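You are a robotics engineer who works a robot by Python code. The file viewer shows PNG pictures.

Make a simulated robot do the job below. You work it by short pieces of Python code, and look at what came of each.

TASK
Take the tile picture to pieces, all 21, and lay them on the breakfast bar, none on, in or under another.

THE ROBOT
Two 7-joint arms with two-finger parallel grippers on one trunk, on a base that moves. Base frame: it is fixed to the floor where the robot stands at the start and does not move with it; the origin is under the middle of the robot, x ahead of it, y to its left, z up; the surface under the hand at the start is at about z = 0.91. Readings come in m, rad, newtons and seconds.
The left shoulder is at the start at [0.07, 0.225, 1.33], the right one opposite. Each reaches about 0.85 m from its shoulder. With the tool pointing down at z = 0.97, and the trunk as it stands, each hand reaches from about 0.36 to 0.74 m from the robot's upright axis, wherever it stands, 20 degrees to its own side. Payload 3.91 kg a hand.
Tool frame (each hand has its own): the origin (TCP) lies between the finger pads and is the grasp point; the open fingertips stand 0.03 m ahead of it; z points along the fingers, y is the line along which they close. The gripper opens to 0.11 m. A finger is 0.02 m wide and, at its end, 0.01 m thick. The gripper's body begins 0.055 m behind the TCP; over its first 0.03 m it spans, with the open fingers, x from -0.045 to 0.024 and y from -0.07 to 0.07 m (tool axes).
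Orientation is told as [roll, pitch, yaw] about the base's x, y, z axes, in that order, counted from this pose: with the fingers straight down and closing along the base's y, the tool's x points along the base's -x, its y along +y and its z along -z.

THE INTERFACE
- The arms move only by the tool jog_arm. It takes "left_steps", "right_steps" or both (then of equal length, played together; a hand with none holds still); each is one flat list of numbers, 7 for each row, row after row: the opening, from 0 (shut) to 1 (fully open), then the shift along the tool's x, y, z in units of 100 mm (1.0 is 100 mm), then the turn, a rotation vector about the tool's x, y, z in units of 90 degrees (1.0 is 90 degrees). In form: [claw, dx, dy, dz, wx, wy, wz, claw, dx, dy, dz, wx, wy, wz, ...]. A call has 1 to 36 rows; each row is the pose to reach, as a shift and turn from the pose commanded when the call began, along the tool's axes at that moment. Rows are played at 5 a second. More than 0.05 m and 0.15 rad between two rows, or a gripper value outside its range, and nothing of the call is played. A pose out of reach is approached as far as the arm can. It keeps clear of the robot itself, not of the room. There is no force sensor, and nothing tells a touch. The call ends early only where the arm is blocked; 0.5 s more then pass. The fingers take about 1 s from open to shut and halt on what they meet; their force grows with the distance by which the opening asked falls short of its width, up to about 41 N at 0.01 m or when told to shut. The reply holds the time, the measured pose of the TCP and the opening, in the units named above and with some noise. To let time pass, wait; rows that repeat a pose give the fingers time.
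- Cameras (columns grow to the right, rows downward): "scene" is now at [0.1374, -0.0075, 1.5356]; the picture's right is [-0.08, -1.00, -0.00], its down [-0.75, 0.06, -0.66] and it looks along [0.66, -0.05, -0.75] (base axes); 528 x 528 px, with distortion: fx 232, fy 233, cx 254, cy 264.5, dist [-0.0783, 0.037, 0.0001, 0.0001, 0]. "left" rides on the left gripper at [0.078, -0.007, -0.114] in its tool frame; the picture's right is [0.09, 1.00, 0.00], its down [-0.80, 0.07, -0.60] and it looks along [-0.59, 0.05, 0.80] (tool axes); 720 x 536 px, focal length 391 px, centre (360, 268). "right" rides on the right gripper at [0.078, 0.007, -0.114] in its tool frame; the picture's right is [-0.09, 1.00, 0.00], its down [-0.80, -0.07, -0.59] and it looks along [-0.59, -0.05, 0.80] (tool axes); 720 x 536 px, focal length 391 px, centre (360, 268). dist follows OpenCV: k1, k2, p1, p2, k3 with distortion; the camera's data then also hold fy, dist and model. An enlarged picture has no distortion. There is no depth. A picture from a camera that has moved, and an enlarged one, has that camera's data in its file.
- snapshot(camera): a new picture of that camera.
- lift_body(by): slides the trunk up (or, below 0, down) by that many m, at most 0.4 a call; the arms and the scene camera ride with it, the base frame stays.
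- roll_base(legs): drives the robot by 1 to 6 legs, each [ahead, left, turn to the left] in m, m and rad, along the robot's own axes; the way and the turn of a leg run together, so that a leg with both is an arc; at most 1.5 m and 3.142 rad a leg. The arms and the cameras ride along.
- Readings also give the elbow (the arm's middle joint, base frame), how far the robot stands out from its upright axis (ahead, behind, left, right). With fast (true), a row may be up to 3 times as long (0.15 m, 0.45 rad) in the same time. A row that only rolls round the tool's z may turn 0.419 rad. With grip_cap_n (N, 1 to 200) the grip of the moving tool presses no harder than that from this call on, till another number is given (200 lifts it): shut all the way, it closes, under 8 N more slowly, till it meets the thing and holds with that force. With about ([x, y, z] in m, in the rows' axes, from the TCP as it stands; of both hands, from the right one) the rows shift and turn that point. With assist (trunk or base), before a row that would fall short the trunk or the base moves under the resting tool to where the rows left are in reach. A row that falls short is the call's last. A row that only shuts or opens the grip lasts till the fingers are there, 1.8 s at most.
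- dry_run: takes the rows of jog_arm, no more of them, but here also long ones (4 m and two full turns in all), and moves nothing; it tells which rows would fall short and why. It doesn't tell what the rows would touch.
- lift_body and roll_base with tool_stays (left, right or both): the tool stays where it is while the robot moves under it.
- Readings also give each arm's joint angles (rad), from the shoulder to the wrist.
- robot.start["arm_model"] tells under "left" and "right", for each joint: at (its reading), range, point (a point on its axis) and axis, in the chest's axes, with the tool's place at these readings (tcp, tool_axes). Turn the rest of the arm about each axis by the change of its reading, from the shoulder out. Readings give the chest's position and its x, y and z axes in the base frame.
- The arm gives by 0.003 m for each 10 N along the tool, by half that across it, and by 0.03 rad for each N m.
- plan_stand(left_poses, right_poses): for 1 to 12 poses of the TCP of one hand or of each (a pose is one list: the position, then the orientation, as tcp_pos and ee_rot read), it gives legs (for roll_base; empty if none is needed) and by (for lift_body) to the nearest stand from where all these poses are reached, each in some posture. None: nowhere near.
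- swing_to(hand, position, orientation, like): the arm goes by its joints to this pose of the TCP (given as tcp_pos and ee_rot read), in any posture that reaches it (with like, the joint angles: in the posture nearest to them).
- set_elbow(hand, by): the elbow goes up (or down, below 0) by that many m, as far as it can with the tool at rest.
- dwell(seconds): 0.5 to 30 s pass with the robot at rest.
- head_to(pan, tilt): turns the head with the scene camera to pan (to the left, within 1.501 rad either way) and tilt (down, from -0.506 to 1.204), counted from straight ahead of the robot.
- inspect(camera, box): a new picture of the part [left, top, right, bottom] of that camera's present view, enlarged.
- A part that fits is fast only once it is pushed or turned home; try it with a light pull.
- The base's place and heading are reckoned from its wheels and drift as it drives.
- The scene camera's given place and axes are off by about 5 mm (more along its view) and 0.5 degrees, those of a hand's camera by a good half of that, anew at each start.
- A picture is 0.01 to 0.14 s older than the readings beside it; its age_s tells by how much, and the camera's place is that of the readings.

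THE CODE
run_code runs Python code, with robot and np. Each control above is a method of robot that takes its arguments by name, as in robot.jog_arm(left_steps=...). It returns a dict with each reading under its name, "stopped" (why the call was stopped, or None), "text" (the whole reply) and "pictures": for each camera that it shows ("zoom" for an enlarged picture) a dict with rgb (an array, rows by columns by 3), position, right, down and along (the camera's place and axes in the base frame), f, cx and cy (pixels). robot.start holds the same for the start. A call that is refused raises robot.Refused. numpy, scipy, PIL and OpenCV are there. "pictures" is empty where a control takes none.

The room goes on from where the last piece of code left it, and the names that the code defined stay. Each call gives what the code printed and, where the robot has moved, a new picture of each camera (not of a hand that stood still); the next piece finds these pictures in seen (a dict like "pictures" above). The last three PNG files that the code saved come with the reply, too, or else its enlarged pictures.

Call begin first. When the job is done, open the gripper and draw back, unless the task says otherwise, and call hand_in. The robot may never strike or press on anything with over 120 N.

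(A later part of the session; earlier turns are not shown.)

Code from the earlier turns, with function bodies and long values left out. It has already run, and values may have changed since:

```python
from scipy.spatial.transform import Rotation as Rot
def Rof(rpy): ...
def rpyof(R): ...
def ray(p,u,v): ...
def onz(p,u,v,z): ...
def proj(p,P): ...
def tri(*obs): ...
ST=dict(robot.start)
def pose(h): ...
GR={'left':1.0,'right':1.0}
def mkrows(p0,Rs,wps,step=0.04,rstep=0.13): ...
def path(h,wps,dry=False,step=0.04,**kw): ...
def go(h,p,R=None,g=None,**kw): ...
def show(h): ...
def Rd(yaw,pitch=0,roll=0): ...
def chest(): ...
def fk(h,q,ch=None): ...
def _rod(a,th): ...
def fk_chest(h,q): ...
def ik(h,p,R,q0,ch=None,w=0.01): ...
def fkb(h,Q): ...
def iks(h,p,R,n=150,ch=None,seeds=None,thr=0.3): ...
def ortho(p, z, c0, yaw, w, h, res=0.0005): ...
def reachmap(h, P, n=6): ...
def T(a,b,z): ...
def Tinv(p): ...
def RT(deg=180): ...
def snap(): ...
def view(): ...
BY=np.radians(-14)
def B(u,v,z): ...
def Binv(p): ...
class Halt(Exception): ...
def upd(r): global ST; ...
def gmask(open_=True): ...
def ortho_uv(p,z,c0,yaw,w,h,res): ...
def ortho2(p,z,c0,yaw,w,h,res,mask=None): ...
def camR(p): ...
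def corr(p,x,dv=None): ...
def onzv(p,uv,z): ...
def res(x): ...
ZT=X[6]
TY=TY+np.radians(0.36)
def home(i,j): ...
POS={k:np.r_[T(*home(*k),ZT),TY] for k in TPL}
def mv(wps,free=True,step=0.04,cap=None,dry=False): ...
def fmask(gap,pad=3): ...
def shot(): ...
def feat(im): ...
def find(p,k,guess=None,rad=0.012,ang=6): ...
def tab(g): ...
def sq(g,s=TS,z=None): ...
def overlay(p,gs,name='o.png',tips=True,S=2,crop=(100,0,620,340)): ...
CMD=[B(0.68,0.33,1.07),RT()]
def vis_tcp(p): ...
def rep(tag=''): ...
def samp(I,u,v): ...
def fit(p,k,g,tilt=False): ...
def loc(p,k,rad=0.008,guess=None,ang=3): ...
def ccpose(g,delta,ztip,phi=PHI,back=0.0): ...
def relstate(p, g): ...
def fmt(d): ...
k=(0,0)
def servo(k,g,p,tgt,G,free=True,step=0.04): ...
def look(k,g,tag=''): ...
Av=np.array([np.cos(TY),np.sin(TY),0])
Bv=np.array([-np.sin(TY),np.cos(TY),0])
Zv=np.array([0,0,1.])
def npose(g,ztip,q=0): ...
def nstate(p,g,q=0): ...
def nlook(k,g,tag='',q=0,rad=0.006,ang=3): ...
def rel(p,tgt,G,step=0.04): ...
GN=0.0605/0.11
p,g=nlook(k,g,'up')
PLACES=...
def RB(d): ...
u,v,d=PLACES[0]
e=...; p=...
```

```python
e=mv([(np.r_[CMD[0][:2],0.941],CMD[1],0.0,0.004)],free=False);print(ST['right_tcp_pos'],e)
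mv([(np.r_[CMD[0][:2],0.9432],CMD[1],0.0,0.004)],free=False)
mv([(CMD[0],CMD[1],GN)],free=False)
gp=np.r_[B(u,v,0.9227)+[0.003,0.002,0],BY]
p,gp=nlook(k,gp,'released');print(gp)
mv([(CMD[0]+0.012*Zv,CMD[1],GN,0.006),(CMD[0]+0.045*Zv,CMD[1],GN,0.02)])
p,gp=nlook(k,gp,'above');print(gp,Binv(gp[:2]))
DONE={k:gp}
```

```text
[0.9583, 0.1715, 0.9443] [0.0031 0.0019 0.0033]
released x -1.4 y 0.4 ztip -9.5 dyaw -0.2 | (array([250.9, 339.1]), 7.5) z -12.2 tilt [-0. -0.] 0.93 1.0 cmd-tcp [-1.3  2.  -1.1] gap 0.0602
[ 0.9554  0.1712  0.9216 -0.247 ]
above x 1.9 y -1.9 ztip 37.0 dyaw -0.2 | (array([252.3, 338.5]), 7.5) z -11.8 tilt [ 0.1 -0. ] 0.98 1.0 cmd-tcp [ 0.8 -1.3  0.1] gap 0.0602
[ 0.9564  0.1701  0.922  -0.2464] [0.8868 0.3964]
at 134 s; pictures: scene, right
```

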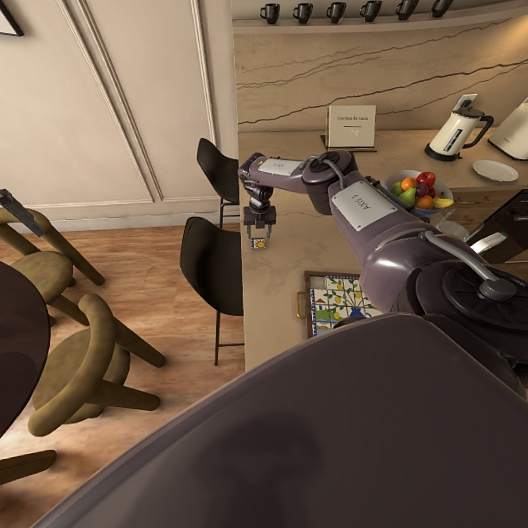

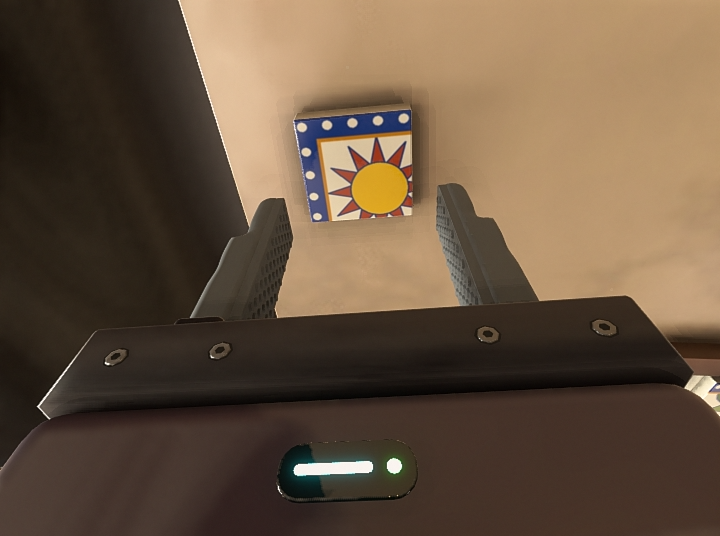

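```python
ZP=0.9222
def need(c,msg):
    if not c: print('CHECK FAILED:',msg);raise Halt()
def clook(k,g,tag='',rad=0.005,ang=0,tilt=False):
    p=shot();g,s1,vis=find(p,k,guess=g,rad=rad,ang=ang);g6,rms,vis=fit(p,k,g,tilt=tilt);g=g6[:4]
    p['st']=relstate(p,g);p['score']=s1;p['tilt']=g6[4:]
    print('  ',tag,fmt(p['st']),'|',tab(g),'z %.1f'%((g[2]-ZT)*1000),np.degrees(g6[4:]).round(1),'sc %.2f'%s1,'cmd-tcp',((CMD[0]-p['tcp'])@p['R']*1000).round(1),'gap',p['gap'])
    return p,g
OFF=np.zeros(4)   # tray's shift, from the last located tile
def travel(P_,R_,G,zt=1.0):
    w=[]
    if CMD[0][2]<zt-0.01: w.append((np.r_[CMD[0][:2],zt],CMD[1],GR['right'],0.03))
    w+=[(np.r_[P_[:2],max(zt,P_[2])],R_,G,0.035),(P_,R_,G,0.015),(P_,R_,G)]
    return mv(w)
def approach(k):
    g=POS[k]+OFF;P_,R_,s=ccpose(g,0.002,0.012,back=0.003);G=(s+0.008)/0.11;G2=(s+0.004)/0.11
    travel(P_,R_,G)
    p,g=clook(k,g,'hover',rad=0.008,ang=3);need(p['score']>0.8 and abs(g[2]-ZT)<0.004,'tile not found')
    rel(p,ccpose(g,0.002,0.002,back=0.0035),G);p,g=clook(k,g,'low')
    for _ in range(2):
        st=p['st']
        if st['ov']<0.6 and min(st['cr'],st['cl'])>2: break
        rel(p,ccpose(g,0.002,0.002,back=0.0035),G);p,g=clook(k,g,'low')
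    OFF[:2]=g[:2]-POS[k][:2]
    rel(p,ccpose(g,0.002,-0.0045,back=0.003),G,0.004);p,g=clook(k,g,'down')
    need(p['st']['zr']<-1.5,'not down')
    for _ in range(4):
        rel(p,ccpose(g,0.0028,-0.0045),G2,0.004);p,g=clook(k,g,'fwd')
        st=p['st']
        if st['ov']>1.9 and st['zr']<-3.4 and abs(st['cr']-st['cl'])<2.5: break
    need(p['st']['ov']>1.5 and p['st']['zr']<-3.2,'no overlap')
    return p,g
def draw(k,p,g,H=0.0115,da=0.006,db=0.018):
    mv([(CMD[0],CMD[1],0.0)],free=False,cap=12)
    need(0.061<ST['right_finger_gap']<0.068,'catch gap %s'%ST['right_finger_gap'])
    P0=CMD[0].copy();R_=CMD[1]
    mv([(P0+H*Zv+0.001*Av,R_,0.0,0.004),(P0+H*Zv+0.004*Av+0.003*Bv,R_,0.0,0.004),(P0+H*Zv+da*Av+db*Bv,R_,0.0,0.005),(P0+0.0075*Zv+da*Av+db*Bv,R_,0.0,0.003)],free=False)
    g=g.copy();g[:3]+=da*Av+db*Bv+0.0063*Zv
    p,g=clook(k,g,'drawn',rad=0.01,ang=12,tilt=True)
    return p,g
k=(0,1)
p,g=approach(k)
overlay(p,[g],'a.png')
p,g=draw(k,p,g)
overlay(p,[g]);
```

```text
hover ov -0.4 cr 2.2 cl 6.6 zr 12.9 zl 12.7 | (array([86.3, 56.4]), 0.1) z -0.4 [] sc 0.99 cmd-tcp [1.1 0.2 0.6] gap 0.072
   low ov -1.1 cr 3.8 cl 5.4 zr 1.7 zl 1.6 | (array([85.2, 56.6]), -0.0) z -0.5 [] sc 0.97 cmd-tcp [2.4 0.9 0.2] gap 0.072
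   down ov -2.8 cr 3.6 cl 6.7 zr -4.3 zl -4.3 | (array([87.2, 57.1]), -0.0) z -0.1 [] sc 0.97 cmd-tcp [-1.4  0.4  0.7] gap 0.072
   fwd ov 1.6 cr 3.1 cl 0.9 zr -3.6 zl -3.5 | (array([88. , 57.9]), -0.1) z -1.7 [] sc 0.96 cmd-tcp [-3.6 -1.   0.1] gap 0.0683
   fwd ov 1.5 cr 3.3 cl 1.3 zr -3.8 zl -4.4 | (array([86.3, 57.5]), -0.1) z -1.5 [] sc 0.96 cmd-tcp [-3.1 -1.5  0.7] gap 0.0689
   fwd ov 1.7 cr 3.0 cl 1.4 zr -3.8 zl -3.8 | (array([86.4, 57.1]), -0.1) z -1.6 [] sc 0.96 cmd-tcp [-3.9 -3.   1.4] gap 0.0689
   fwd ov 1.7 cr 3.1 cl 1.8 zr -3.8 zl -3.9 | (array([86.2, 57.1]), -0.0) z -1.7 [] sc 0.96 cmd-tcp [-4.8 -3.8  1.9] gap 0.0693
   drawn ov 0.9 cr -0.4 cl -0.0 zr -5.1 zl -4.3 | (array([85.6, 73.1]), 0.1) z 6.7 [0.6 1. ] sc 0.95 cmd-tcp [ 0.4 -2.   1.8] gap 0.0631
at 146 s; pictures: scene, right, a.png, o.png
```

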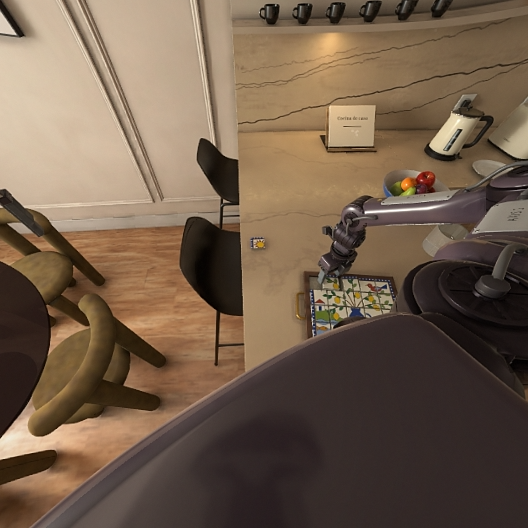

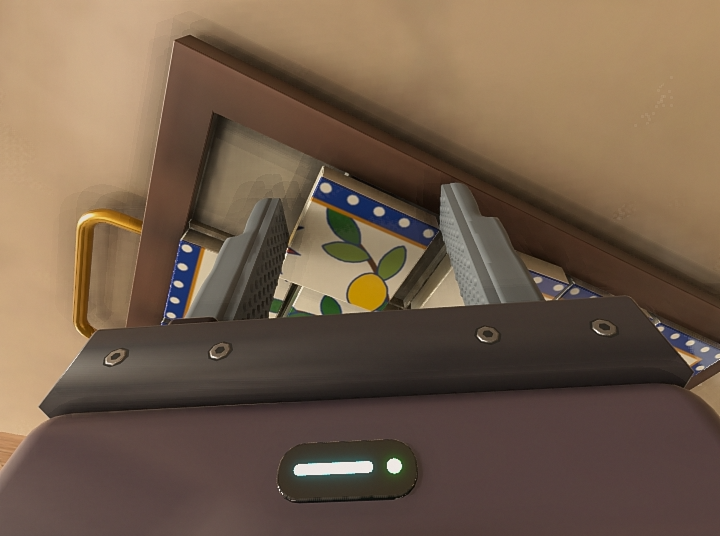

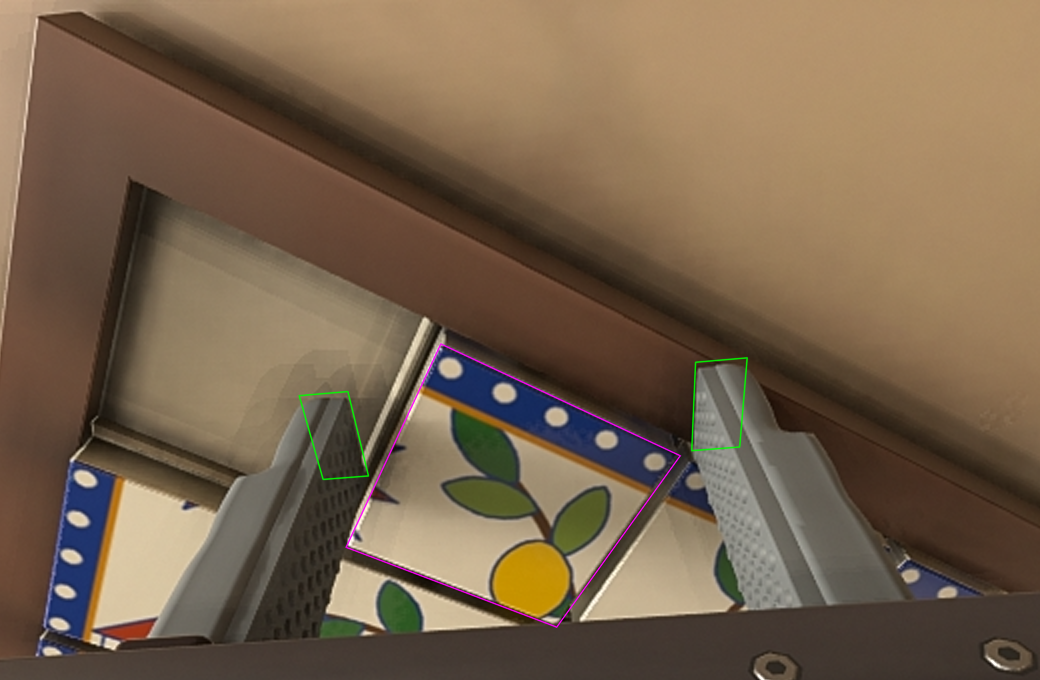

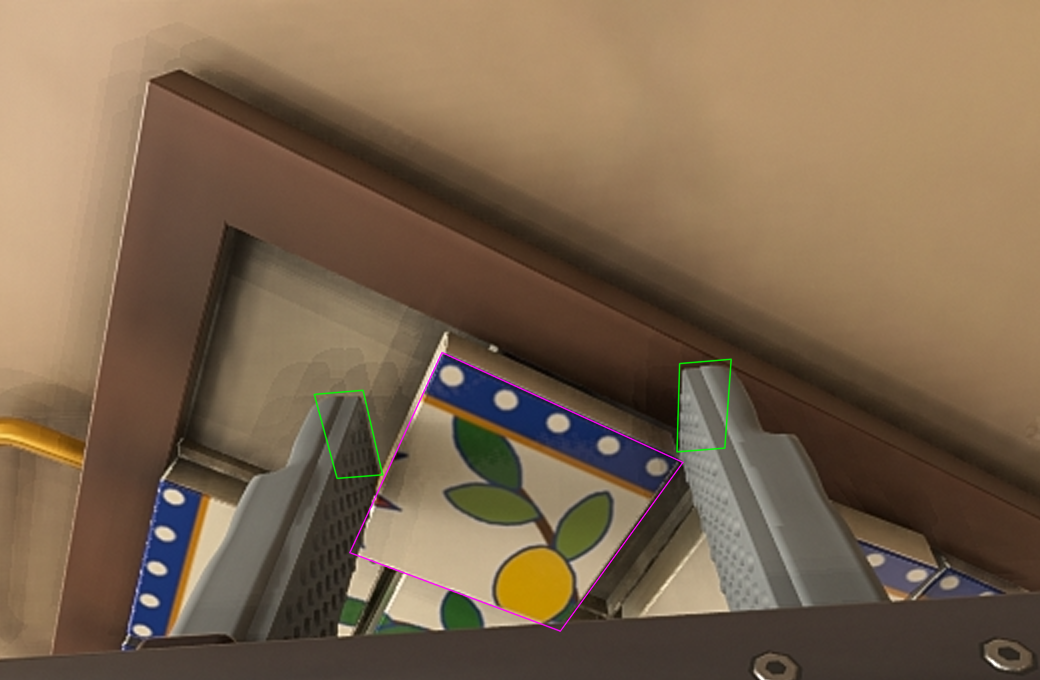

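```python
mv([(CMD[0]+0.002*Zv+0.007*Av+0.001*Bv,CMD[1],0.0,0.003),(CMD[0]+0.007*Av+0.001*Bv,CMD[1],0.0,0.003)],free=False)
g[:3]+=0.006*Av
p,g=clook(k,g,'drawn',rad=0.01,ang=6,tilt=True)
G3=(p['gap']+0.005)/0.11
mv([(CMD[0],CMD[1],G3)],free=False)
mv([(CMD[0]+0.018*Zv,CMD[1],G3,0.008)],free=False)
mv([(*npose(g,0.014),GN)])
p,g=nlook(k,g,'hover')
p2,g2=nlook((0,2),POS[0,2],'nbr')
overlay(p,[g,g2]);
```

```text
drawn ov 0.9 cr -0.4 cl 0.0 zr -5.1 zl -4.5 | (array([90. , 76.1]), 0.0) z 7.2 [0.4 0.8] sc 0.96 cmd-tcp [1.5 1.1 2.3] gap 0.0631
hover x 2.8 y -2.2 ztip 17.4 dyaw 0.2 | (array([89.9, 76.4]), 0.4) z 6.1 tilt [-0. -3.] 0.95 1.0 cmd-tcp [ 2.7 -1.2  2. ] gap 0.0624
nbr x -2.9 y 71.0 ztip 20.8 dyaw 4.8 | (array([84.5,  3.2]), 5.0) z 2.8 tilt [-0.9 -7. ] 0.93 0.7 cmd-tcp [ 2.7 -1.2  2. ] gap 0.0624
at 151 s; pictures: scene, right, o.png
```

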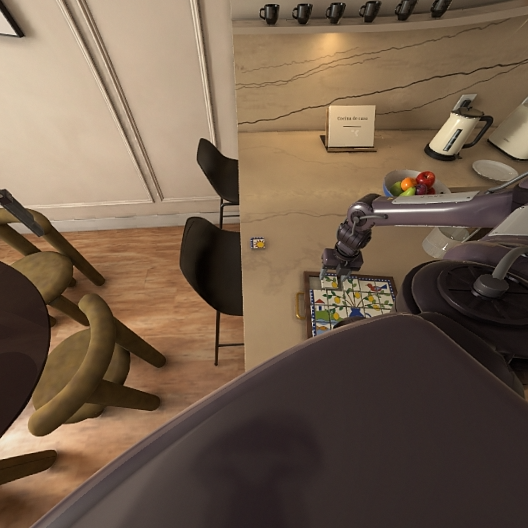

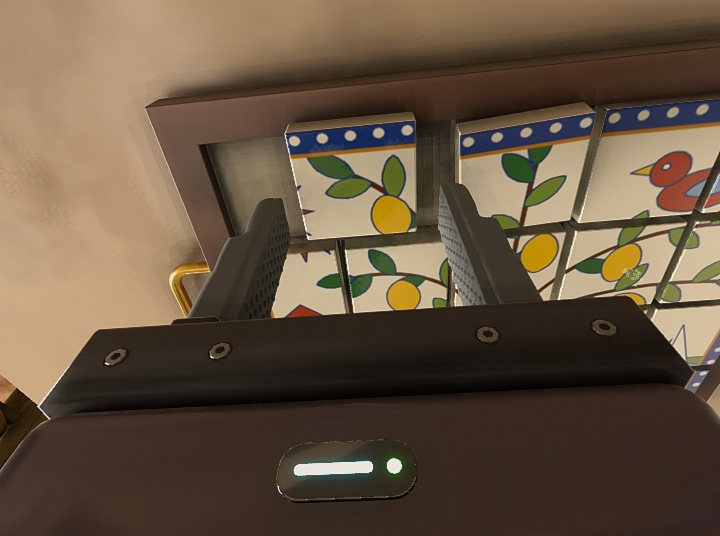

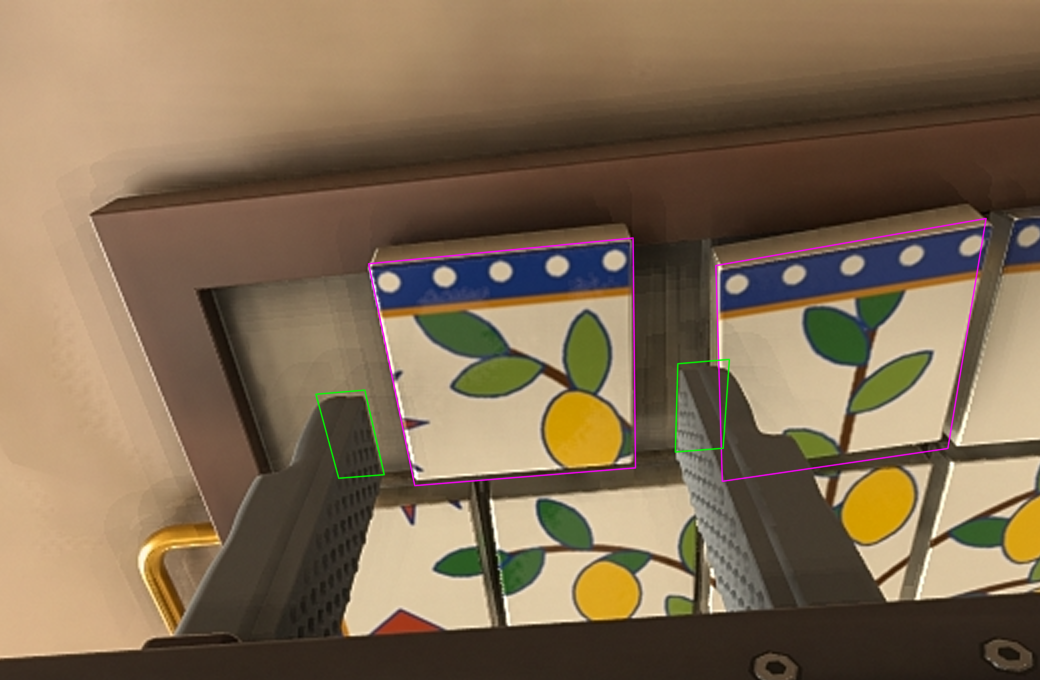

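```python
def Rt(g6): return Rot.from_euler('xyz',[g6[4],g6[5],g6[3]]).as_matrix()
def Rq(q): return Rd(np.pi+q*np.pi/2)
def npose6(g6,ztip,q=0,xo=0.0,yo=0.0):
    R=Rt(g6)@Rq(q); return g6[:3]+R@np.array([xo+0.0009,yo,-0.03-ztip]),R
def nlook6(k,g,tag='',q=0,rad=0.006,ang=3):
    p=shot();g4,s1,vis=find(p,k,guess=g[:4],rad=rad,ang=ang);g6,rms,vis=fit(p,k,g4,tilt=True)
    c=(g6[:3]-p['tcp'])@p['R'];er=np.degrees(Rot.from_matrix(p['R'].T@Rt(g6)@Rq(q)).as_rotvec())
    p.update(score=s1,c=c,ztip=c[2]-0.03,er=er)
    print('  ',tag,'x %.1f y %.1f ztip %.1f'%(c[0]*1000,c[1]*1000,(c[2]-0.03)*1000),'rot',er.round(1),'|',tab(g6),'z %.1f'%((g6[2]-ZT)*1000),np.degrees(g6[4:]).round(1),'sc %.2f'%s1,'cmd-tcp',((CMD[0]-p['tcp'])@p['R']*1000).round(1),'gap',p['gap'])
    return p,g6
def grip(k,g,depth=0.0075,q=0,xo=0.0,G=GN,ang=6):
    p,g=nlook6(k,g,'hover',q,rad=0.01,ang=ang);need(p['score']>0.75,'tile not found')
    for _ in range(3):
        rel(p,npose6(g,0.0025,q,xo),G,0.02);p,g=nlook6(k,g,'low',q)
        if abs(p['c'][1])<0.0017 and abs(p['c'][0]+xo)<0.004: break
    need(abs(p['c'][1])<0.0025,'not centred')
    for _ in range(3):
        rel(p,npose6(g,-depth,q,xo),G,0.005);p,g=nlook6(k,g,'in',q)
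        if p['ztip']<-depth+0.0012: break
        need(p['ztip']<-depth+0.004,'blocked')
    mv([(CMD[0],CMD[1],0.0)],free=False,cap=20)
    need(0.051<ST['right_finger_gap']<0.0552,'grip gap %s'%ST['right_finger_gap'])
    mv([(CMD[0]+0.010*Zv,CMD[1],0.0,0.004),(CMD[0]+0.035*Zv,CMD[1],0.0,0.015)])
    g=g.copy();g[2]+=0.035
    p,g=nlook6(k,g,'up',q);need(p['score']>0.7 and p['ztip']<-0.002 and np.abs(p['er']).max()<8,'not held well')
    return p,g
def lay(k,p,g,n,q=0):
    u,v,d=PLACES[n]
    Rrel=p['R'].T@Rt(g);c=p['c']
    yaw=BY+np.radians(d)-np.pi-q*np.pi/2
    R_=Rot.from_euler('z',yaw).as_matrix()@Rrel.T
    P_=B(u,v,ZP)-R_@c
    mv([(np.r_[CMD[0][:2],max(1.0,CMD[0][2])],CMD[1],0.0,0.03),(np.r_[P_[:2],1.0],R_,0.0,0.03),(P_+0.008*Zv,R_,0.0,0.012)],free=False)
    need(ST['right_finger_gap']>0.051,'lost the tile')
    p1=shot();e=(p1['tcp']+np.array(ST['right_tcp_pos']))/2-CMD[0];e[2]=np.clip(e[2],-0.002,0.002)
    mv([(P_-e-0.0018*Zv,R_,0.0,0.0035)],free=False)
    zz=(shot()['tcp'][2]+ST['right_tcp_pos'][2])/2
    if zz-P_[2]>0.0012:
        mv([(CMD[0]-0.0015*Zv,R_,0.0)],free=False);zz=ST['right_tcp_pos'][2]
    print('   touch: tcp z - planned %.1f, cmd %.1f'%((zz-P_[2])*1000,(CMD[0][2]-P_[2])*1000))
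    need(zz-P_[2]<0.0035,'not down on the bar')
    mv([(CMD[0],CMD[1],GN)],free=False)
    mv([(CMD[0]+0.012*Zv,CMD[1],GN,0.006),(CMD[0]+0.045*Zv,CMD[1],GN,0.02)])
    p,gp=nlook6(k,np.r_[B(u,v,ZP),yaw],'laid',q);DONE[k]=gp
    print('   laid',k,'at',Binv(gp[:2]),'planned',(u,v),'top z %.4f'%gp[2],ST['right_joint angles'])
    need(p['score']>0.8 and abs(gp[2]-ZP)<0.003,'laid wrong')
    return p,gp
p,g=grip(k,g)
overlay(p,[g],'a.png')
p,gp=lay(k,p,g,1)
```

```text
hover x 2.8 y -2.2 ztip 17.4 rot [ 0.   2.8 -0.2] | (array([89.9, 76.4]), 0.4) z 6.1 [-0.  -2.9] sc 0.96 cmd-tcp [ 2.7 -1.2  2. ] gap 0.0624
   low x -1.3 y 1.0 ztip 2.4 rot [-0.2  0.5  0.3] | (array([89.5, 76.2]), 0.3) z 4.1 [-0.1 -3. ] sc 0.91 cmd-tcp [ 2.4 -0.5 -0. ] gap 0.0621
   in x -2.4 y -0.2 ztip -7.1 rot [ 0.  -0.3 -0.1] | (array([89.1, 74.5]), 0.3) z 4.1 [-0.1 -3. ] sc 0.91 cmd-tcp [ 1.4 -2.4  0.4] gap 0.0621
   up x -2.6 y 0.2 ztip -7.4 rot [0.1 0.1 0.1] | (array([90.1, 73.9]), 0.1) z 38.3 [ 0.1 -3.6] sc 0.89 cmd-tcp [ 0.6 -1.8 -0.7] gap 0.0533
   touch: tcp z - planned -0.7, cmd -2.5
   laid x -0.2 y 0.2 ztip 36.4 rot [-0.1  0.  -0.1] | (array([261.6, 261.1]), 8.0) z -11.4 [-0.3  0. ] sc 0.98 cmd-tcp [1.3 0.9 1.4] gap 0.0603
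   laid (0, 1) at [0.8857 0.3185] planned (0.885, 0.32) top z 0.9224 [1.347, 0.742, -1.894, 0.74, -1.119, 0.22, -0.944]
at 163 s; pictures: scene, right, a.png
```

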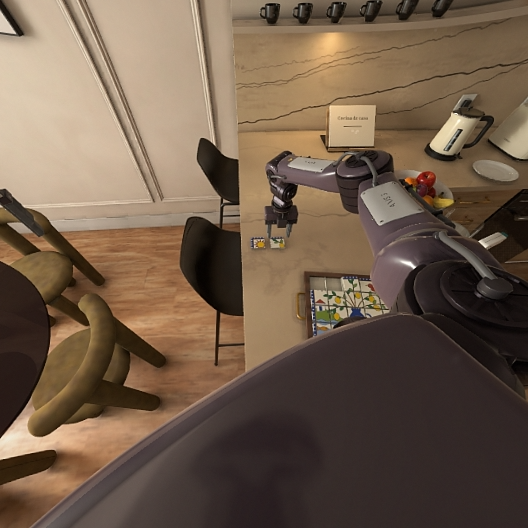

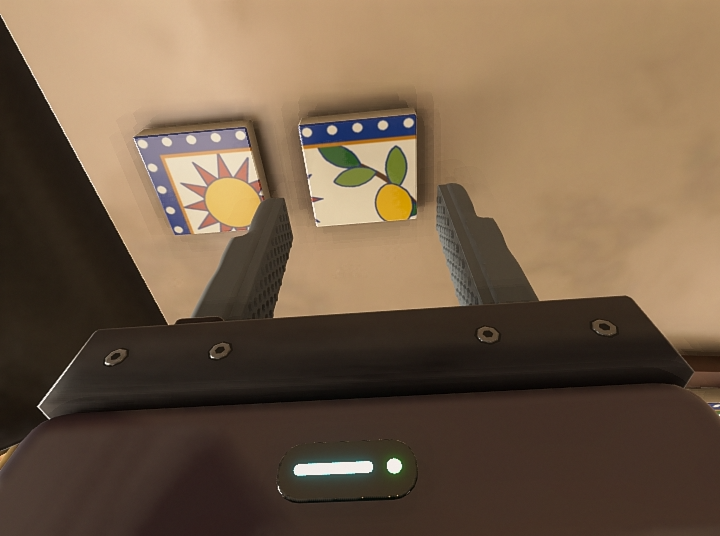

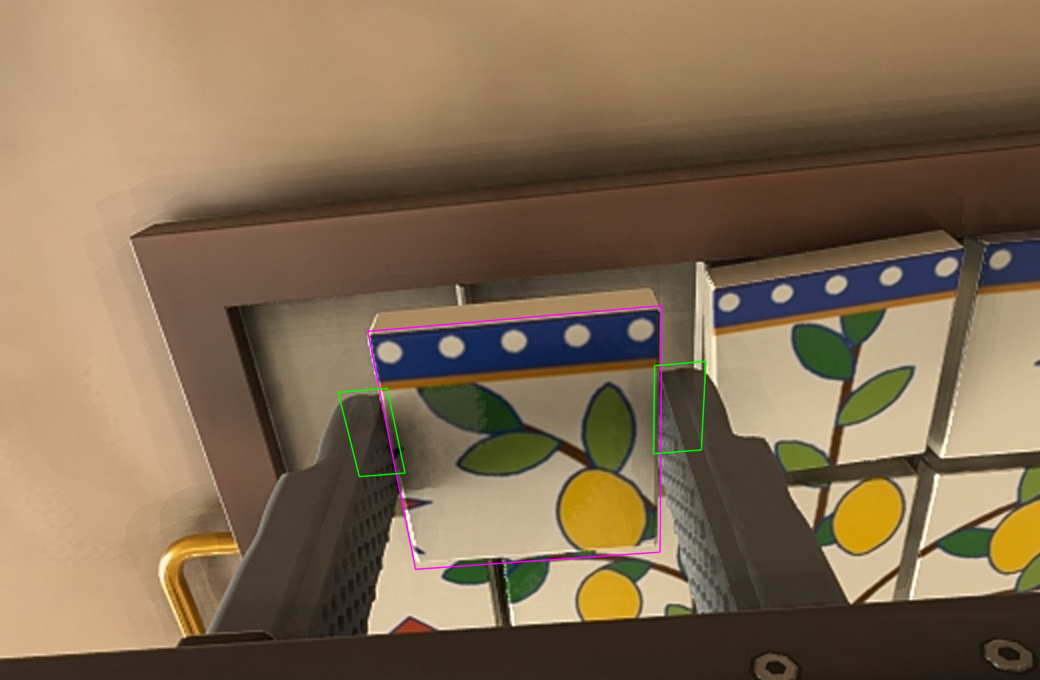

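```python
k=(0,2);g=np.r_[g2[:4]]
travel(*npose(g,0.015),GN)
p,g=nlook6(k,g,'hover',ang=6)
pn,gn=nlook6((0,3),POS[0,3],'nbr')
def farpose(g,ztip_abs):
    A=np.array([np.cos(g[3]),np.sin(g[3]),0]);P=g[:3]+0.017*A;P[2]=ztip_abs+0.03;return P,Rd(g[3]+np.pi)
dz=g[2]-gn[2];print(dz)
rel(p,farpose(g,g[2]-dz+0.008),GN);p,g=nlook6(k,g,'low')
rel(p,farpose(g,g[2]-dz+0.0003),GN,0.004);p,g=nlook6(k,g,'in')
overlay(p,[g]);
```

```text
hover x 0.4 y 1.5 ztip 13.5 rot [-0.5  7.7  0.4] | (array([85. ,  2.6]), 4.7) z 3.1 [-0.4 -7.7] sc 0.85 cmd-tcp [ 0.2  0.5 -0.7] gap 0.0603
   nbr x -4.6 y 60.4 ztip 17.6 rot [-0.1 -0.2  4.7] | (array([ 85.1, -56.5]), 0.4) z -1.0 [-0.1  0.2] sc 0.98 cmd-tcp [ 0.2  0.5 -0.7] gap 0.0603
0.004110954080545626
   low x -16.9 y -0.3 ztip 5.0 rot [-0.7  7.6  0.4] | (array([85.2,  1. ]), 4.9) z 3.7 [-0.7 -7.6] sc 0.80 cmd-tcp [ 0.1 -1.3  1. ] gap 0.0603
   in x -18.4 y 1.0 ztip -2.3 rot [-0.6  7.1 -0.1] | (array([84.4,  2.5]), 4.7) z 0.2 [-0.6 -7. ] sc 0.78 cmd-tcp [-0.7  1.1 -1. ] gap 0.0602
at 169 s; pictures: scene, right, o.png
```

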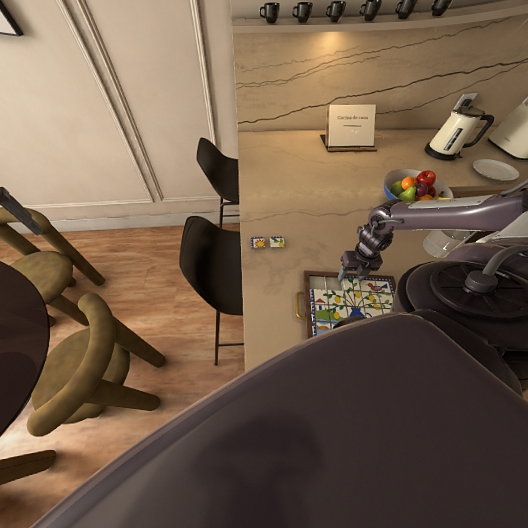

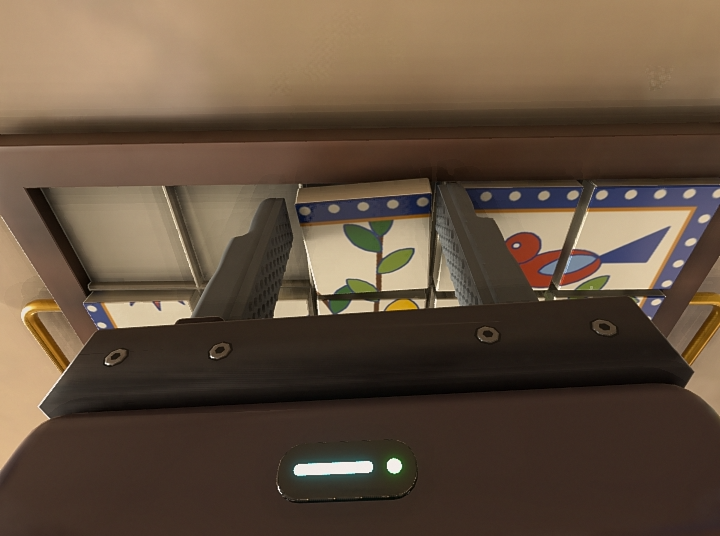

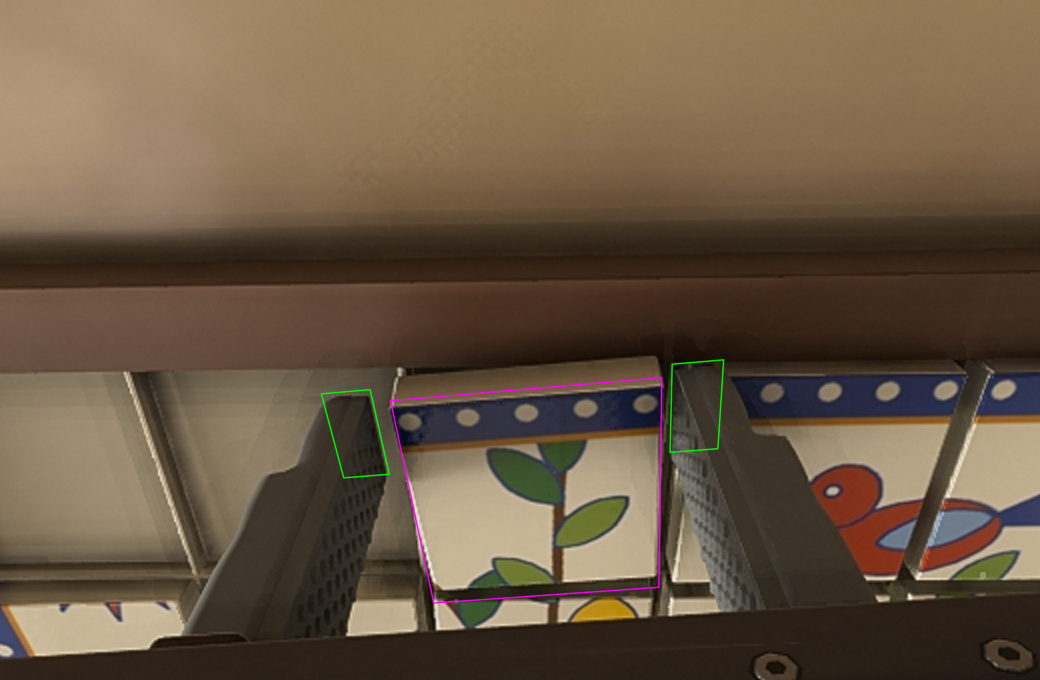

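```python
mv([(CMD[0]-0.0005*Zv,CMD[1],GN)],free=False)
mv([(CMD[0],CMD[1],0.0)],free=False,cap=20);print(ST['right_finger_gap'])
need(0.051<ST['right_finger_gap']<0.056,'gap')
mv([(CMD[0]+0.010*Zv+0.001*Av,CMD[1],0.0,0.003)],free=False)
g[2]+=0.008
p,g=nlook6(k,g,'up',rad=0.01)
overlay(p,[g]);
```

```text
0.0531
   up x -18.1 y -0.2 ztip -3.0 rot [-0.4  7.4  0.4] | (array([84.1,  2.6]), 4.2) z 11.5 [-0.1 -7.2] sc 0.85 cmd-tcp [ 1.   0.1 -0. ] gap 0.0531
at 171 s; pictures: scene, right, o.png
```

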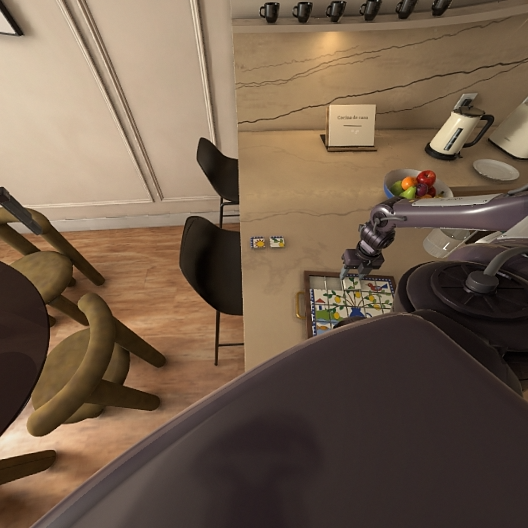

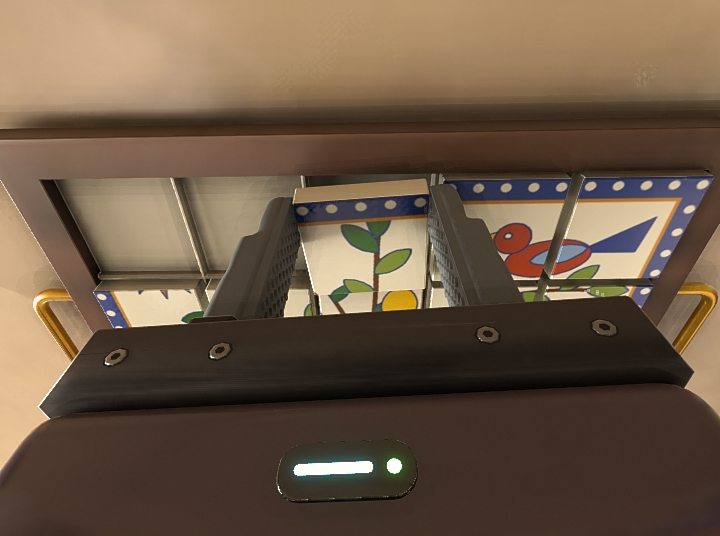

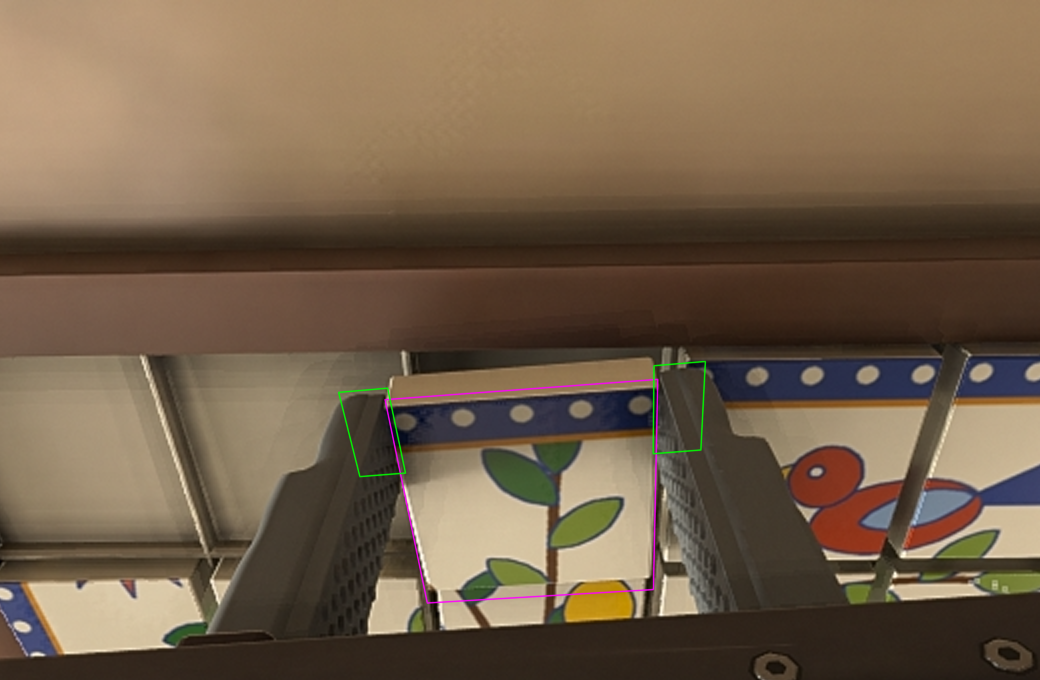

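```python
mv([(CMD[0]+0.025*Zv,CMD[1],0.0,0.01)])
g[2]+=0.025
p,g=nlook6(k,g,'up',rad=0.01);need(abs(p['er'][1])<9.5,'creeps')
p,gp=lay(k,p,g,5)
USED={0,1,5}
```

```text
up x -17.9 y -0.2 ztip -3.3 rot [-0.4  7.4  0.4] | (array([84.3,  3. ]), 4.2) z 38.5 [-0.2 -7.2] sc 0.84 cmd-tcp [1.1 0.3 1.3] gap 0.0531
   touch: tcp z - planned -1.2, cmd -1.9
   laid x -13.0 y 1.2 ztip 38.9 rot [-0.4  7.6  0.4] | (array([183.4, 325.8]), 7.8) z -12.6 [-0.  0.] sc 0.99 cmd-tcp [-0.4  1.  -1.5] gap 0.0603
   laid (0, 2) at [0.8168 0.3931] planned (0.817, 0.395) top z 0.9212 [1.358, 0.611, -1.899, 0.754, -1.218, 0.29, -0.836]
at 182 s; pictures: scene, right
```

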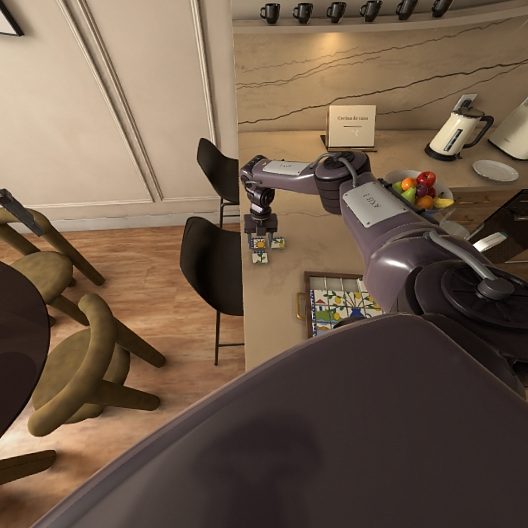

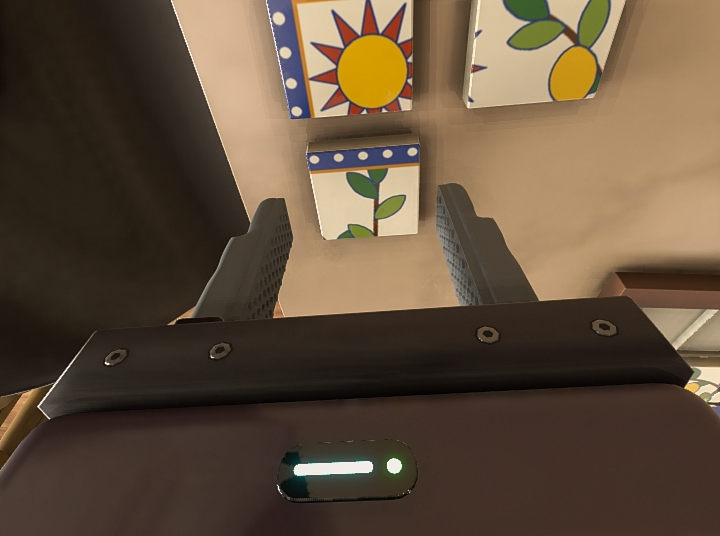

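```python
def approach(k):
    g=POS[k]+OFF;P_,R_,s=ccpose(g,0.002,0.012,back=0.003);G=(s+0.008)/0.11;G2=(s+0.0035)/0.11
    travel(P_,R_,G)
    p,g=clook(k,g,'hover',rad=0.008,ang=3,tilt=True)
    need(p['score']>0.8 and abs(g[2]-ZT)<0.003 and np.abs(p['tilt']).max()<0.04,'tile not found or not seated')
    rel(p,ccpose(g,0.002,0.002,back=0.003),G);p,g=clook(k,g,'low')
    for _ in range(2):
        st=p['st']
        if st['ov']<0.6 and min(st['cr'],st['cl'])>2: break
        rel(p,ccpose(g,0.002,0.002,back=0.003),G);p,g=clook(k,g,'low')
    OFF[:2]=g[:2]-POS[k][:2]
    rel(p,ccpose(g,0.002,-0.0043,back=0.002),G2,0.004);p,g=clook(k,g,'down')
    need(p['st']['zr']<-1.5,'not down')
    for _ in range(3):
        rel(p,ccpose(g,0.0024,-0.0043),G2,0.004);p,g=clook(k,g,'fwd')
        st=p['st']
        if st['ov']>1.45 and st['zr']<-3.2 and abs(st['cr']-st['cl'])<3: break
    need(p['st']['ov']>1.3 and p['st']['zr']<-3.0,'no overlap')
    return p,g
def draw(k,p,g,H=0.0115,da=0.007,db=0.019):
    mv([(CMD[0],CMD[1],0.0)],free=False,cap=12)
    need(0.061<ST['right_finger_gap']<0.068,'catch gap %s'%ST['right_finger_gap'])
    R_=CMD[1];ex=float((CMD[0]-p['tcp'])@R_[:,0]);back=np.clip(0.001-ex,0.0005,0.003)
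    P0=CMD[0]+back*R_[:,0];g0=g.copy()
    mv([(P0,R_,0.0),(P0+H*Zv+0.001*Av,R_,0.0,0.004),(P0+H*Zv+0.004*Av+0.003*Bv,R_,0.0,0.004),(P0+H*Zv+da*Av+db*Bv,R_,0.0,0.005),(P0+0.008*Zv+da*Av+db*Bv,R_,0.0,0.004)],free=False)
    g=g.copy();g[:3]+=da*Av+db*Bv+0.0063*Zv
    p,g=clook(k,g,'drawn',rad=0.01,ang=12,tilt=True)
    need(ST['right_finger_gap']>0.055 and (g[:3]-g0[:3])@Bv>0.013,'not drawn')
    return p,g
def letgo(k,p,g,dz=0.0015):
    mv([(CMD[0]-dz*Zv,CMD[1],0.0)],free=False)
    G3=(p['gap']+0.005)/0.11
    mv([(CMD[0],CMD[1],G3)],free=False)
    mv([(CMD[0]+0.016*Zv,CMD[1],G3,0.008),(*npose(g,0.012),GN),(*npose(g,0.012),GN)])
k=(0,3)
p,g=approach(k)
p,g=draw(k,p,g)
overlay(p,[g],'a.png')
letgo(k,p,g)
p,g=nlook6(k,g,'free',rad=0.01,ang=6)
overlay(p,[g]);
```

```text
hover ov -0.7 cr 3.4 cl 6.2 zr 13.6 zl 13.4 | (array([ 86.9, -57.4]), 0.3) z -1.4 [-0.1  0.2] sc 0.99 cmd-tcp [-1.3  0.1  0.1] gap 0.0723
   low ov 0.3 cr 5.0 cl 3.6 zr 1.5 zl 1.5 | (array([ 85.5, -57.2]), 0.2) z -1.1 [] sc 0.97 cmd-tcp [ 1.2 -0.1 -0.2] gap 0.0723
   down ov -0.2 cr 1.9 cl 3.6 zr -4.7 zl -4.5 | (array([ 84.7, -56.4]), 0.2) z -1.0 [] sc 0.97 cmd-tcp [ 1.1  1.  -0.3] gap 0.0685
   fwd ov 2.3 cr 2.1 cl 1.8 zr -4.4 zl -4.3 | (array([ 85.1, -56.3]), 0.3) z -1.3 [] sc 0.96 cmd-tcp [ 0.4  0.5 -0.7] gap 0.0685
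   drawn ov 2.5 cr 0.2 cl -0.2 zr -1.3 zl -1.7 | (array([ 85.3, -43.4]), 18.0) z 3.9 [-1.4 -1.9] sc 0.87 cmd-tcp [-0.3 -0.7 -0.5] gap 0.0561
CHECK FAILED: not drawn
Traceback (most recent call last):
  File "code52", line 38, in <module>
    p,g=draw(k,p,g)
        ~~~~^^^^^^^
  File "code52", line 29, in draw
    need(ST['right_finger_gap']>0.055 and (g[:3]-g0[:3])@Bv>0.013,'not drawn')
    ~~~~^^^^^^^^^^^^^^^^^^^^^^^^^^^^^^^^^^^^^^^^^^^^^^^^^^^^^^^^^^^^^^^^^^^^^^
  File "code46", line 4, in need
    if not c: print('CHECK FAILED:',msg);raise Halt()
                                         ^^^^^^^^^^^^
Halt
at 192 s; pictures: scene, right
```

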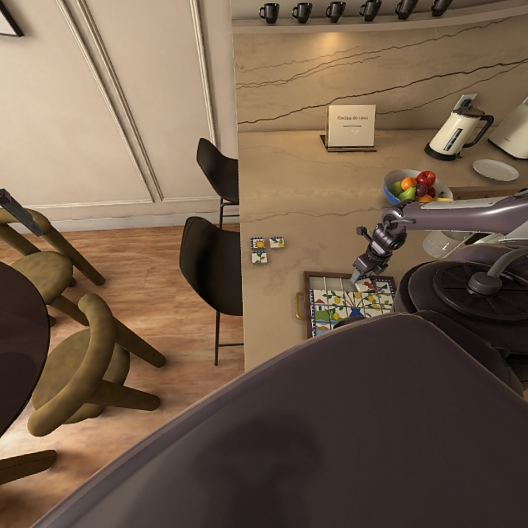

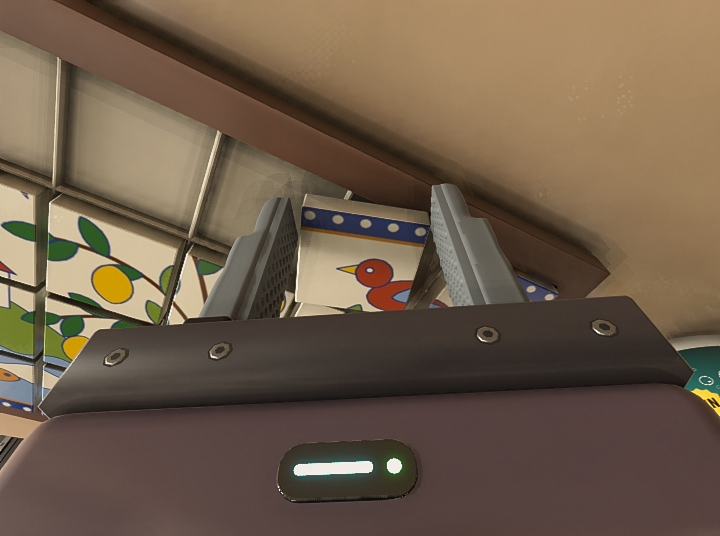

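```python
g=np.r_[T(0.0853,-0.0434,ZT+0.004),TY+np.radians(18)]
mv([(CMD[0]+0.007*Av+0.006*Bv,CMD[1],0.0,0.003)],free=False)
g[:3]+=0.006*Av+0.005*Bv
p,g=clook(k,g,'drawn',rad=0.01,ang=12,tilt=True)
overlay(p,[g],'a.png')
letgo(k,p,g,dz=0.001)
p,g=nlook6(k,g,'free',rad=0.01,ang=6)
overlay(p,[g]);
```

```text
drawn ov 2.0 cr 0.1 cl -0.4 zr -0.9 zl -1.0 | (array([ 89.2, -38.9]), 20.6) z 4.3 [-0.9 -1.7] sc 0.95 cmd-tcp [1.  0.1 0.4] gap 0.0549
   free x 3.8 y -0.6 ztip 7.7 rot [-0.9  2.3  0. ] | (array([ 89.8, -38.8]), 20.7) z 5.2 [-1.  -2.4] sc 0.98 cmd-tcp [ 3.  -0.4 -2.7] gap 0.0599
at 197 s; pictures: scene, right, a.png, o.png
```

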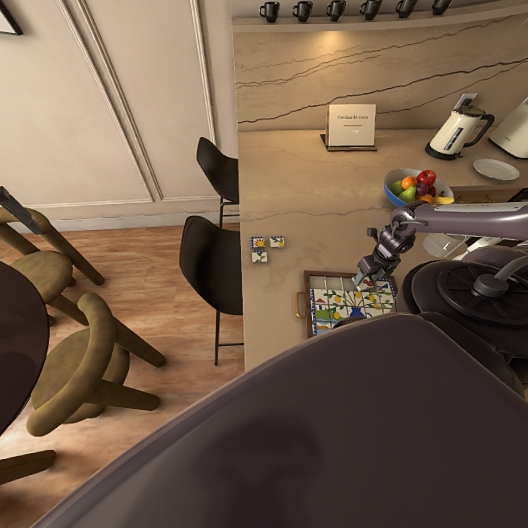

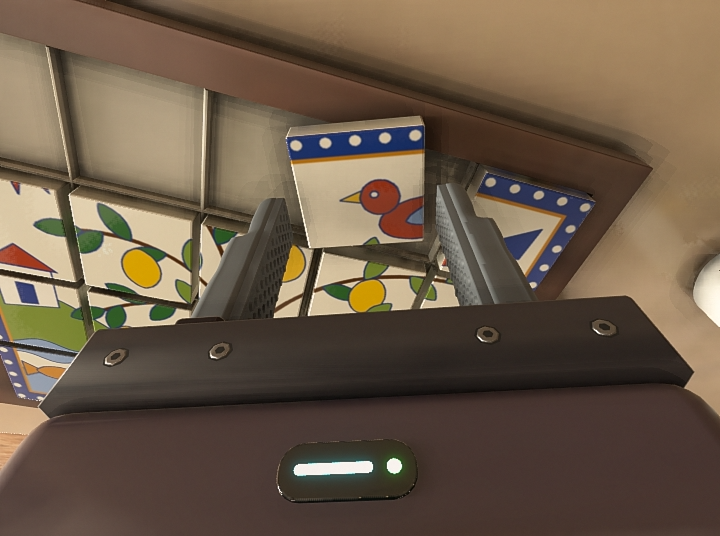

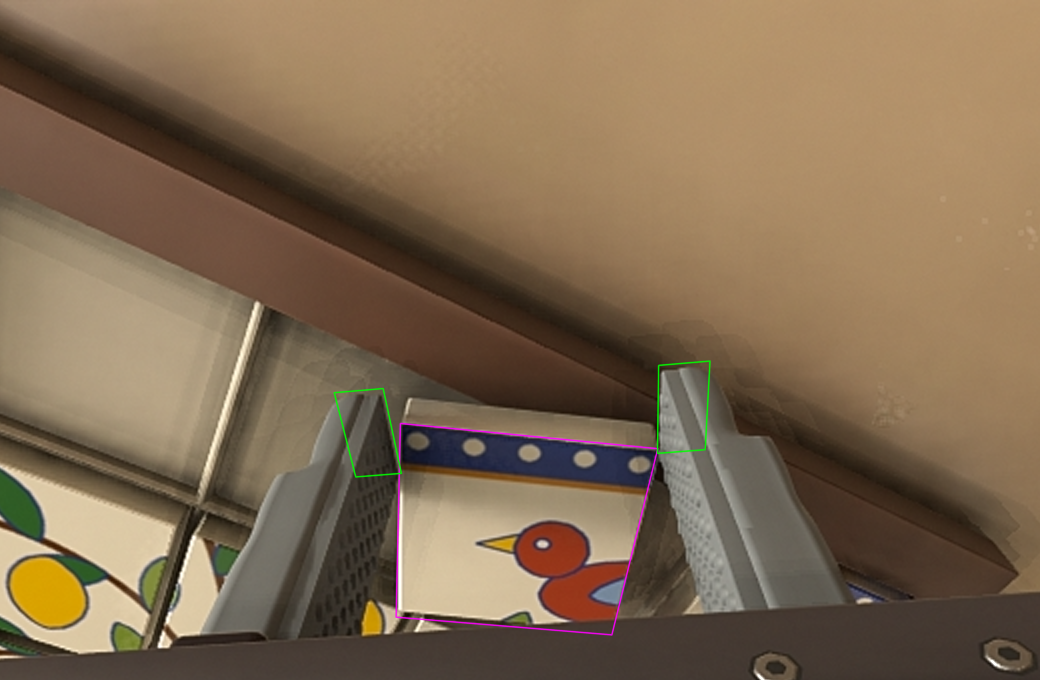

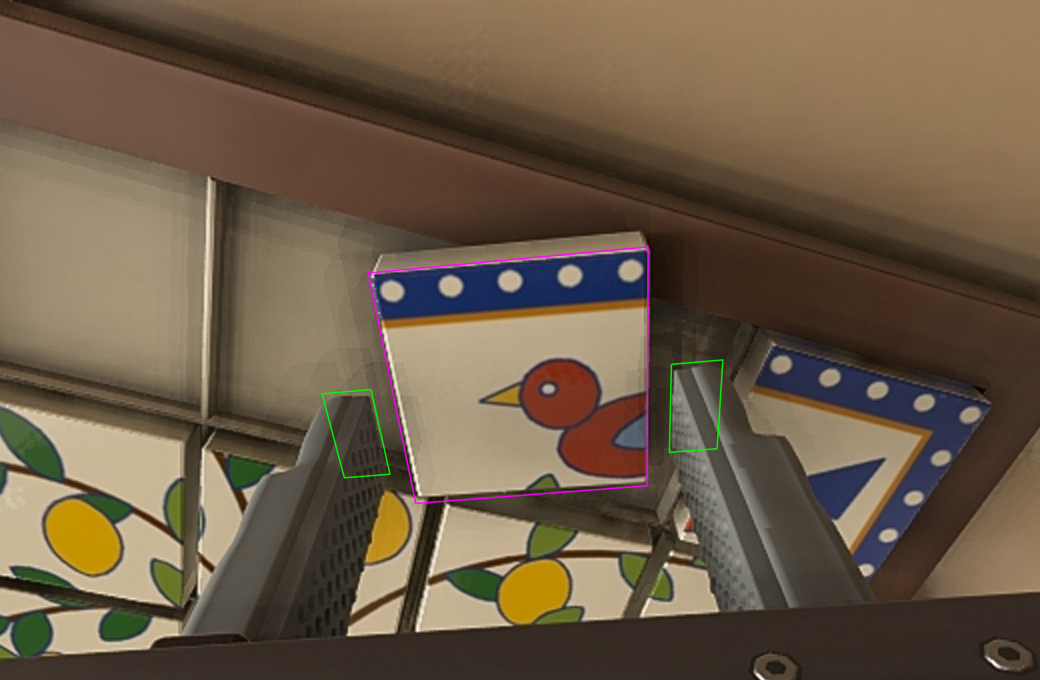

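```python
def polydist(P,Q):
    best=-1e9
    for S_ in(P,Q):
        for i in range(4):
            e=S_[(i+1)%4]-S_[i];n=np.array([e[1],-e[0]])/np.linalg.norm(e)
            best=max(best,(Q@n).min()-(P@n).max(),(P@n).min()-(Q@n).max())
    return best
def room(k,g,q=0,xo=0.0,G=GN):
    P_,R_=npose6(np.r_[g[:4],0,0],0,q,xo);m=1
    for s_ in(1,-1):
        F_=np.array([(P_+R_@[x,s_*(G*0.055+y),0])[:2] for x,y in((.0095,0),(.0095,.0105),(-.0105,.0105),(-.0105,0))])
        for kk in POS:
            if kk!=k and kk not in DONE: m=min(m,polydist(F_,sq(POS[kk]+OFF)[:,:2]))
    return m
print(room(k,g))
p,g=grip(k,g);p,gp=lay(k,p,g,2);USED.add(2)
k=(0,4);g=POS[k]+OFF;print(room(k,g))
travel(*npose(g,0.014),GN)
p,g=nlook6(k,g,'hover',ang=3)
```

```text
0.007396672909752489
   hover x 3.8 y -0.6 ztip 7.7 rot [-0.9  2.3  0. ] | (array([ 89.8, -38.8]), 20.7) z 5.2 [-1.  -2.4] sc 0.98 cmd-tcp [ 3.  -0.4 -2.7] gap 0.0599
   low x -0.2 y 0.5 ztip 3.7 rot [-0.3 -0.1  0. ] | (array([ 90.1, -39.4]), 20.8) z 5.7 [-1.  -2.4] sc 0.97 cmd-tcp [ 3.8 -0.7 -0.8] gap 0.0599
   in x -2.1 y -0.8 ztip -5.9 rot [-0.1 -0.1  0. ] | (array([ 89.6, -38.3]), 20.7) z 4.5 [-1.2 -2.2] sc 0.94 cmd-tcp [ 2.7 -0.3 -0.4] gap 0.0599
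   in x 0.3 y 0.6 ztip -7.0 rot [-0.1 -0.   0. ] | (array([ 89.9, -39. ]), 20.7) z 4.7 [-1.2 -2.3] sc 0.95 cmd-tcp [ 3.8 -0.5  0.3] gap 0.0599
   up x -0.1 y -0.3 ztip -7.0 rot [-0.4 -0.  -0.1] | (array([ 92.4, -39. ]), 20.8) z 41.3 [-1.4 -2.1] sc 0.94 cmd-tcp [ 1.1 -1.9  1.5] gap 0.0533
   touch: tcp z - planned -0.6, cmd -3.4
   laid x -1.0 y 0.5 ztip 36.3 rot [-0.8 -0.4 -0.1] | (array([269.6, 188.4]), 7.7) z -11.1 [-0.4  0.3] sc 0.99 cmd-tcp [0.3 0.3 2. ] gap 0.0603
   laid (0, 3) at [0.884  0.2453] planned (0.885, 0.24500000000000002) top z 0.9227 [1.356, 0.913, -1.901, 0.817, -1.098, 0.236, -1.035]
0.020950000000000024
   hover x -0.2 y 0.6 ztip 14.2 rot [ 0.2  0.2 -0.3] | (array([  84.7, -115.9]), 0.4) z -0.7 [ 0.  -0.1] sc 0.98 cmd-tcp [ 0.5 -0.5 -0.2] gap 0.0603
at 214 s; pictures: scene, right
```

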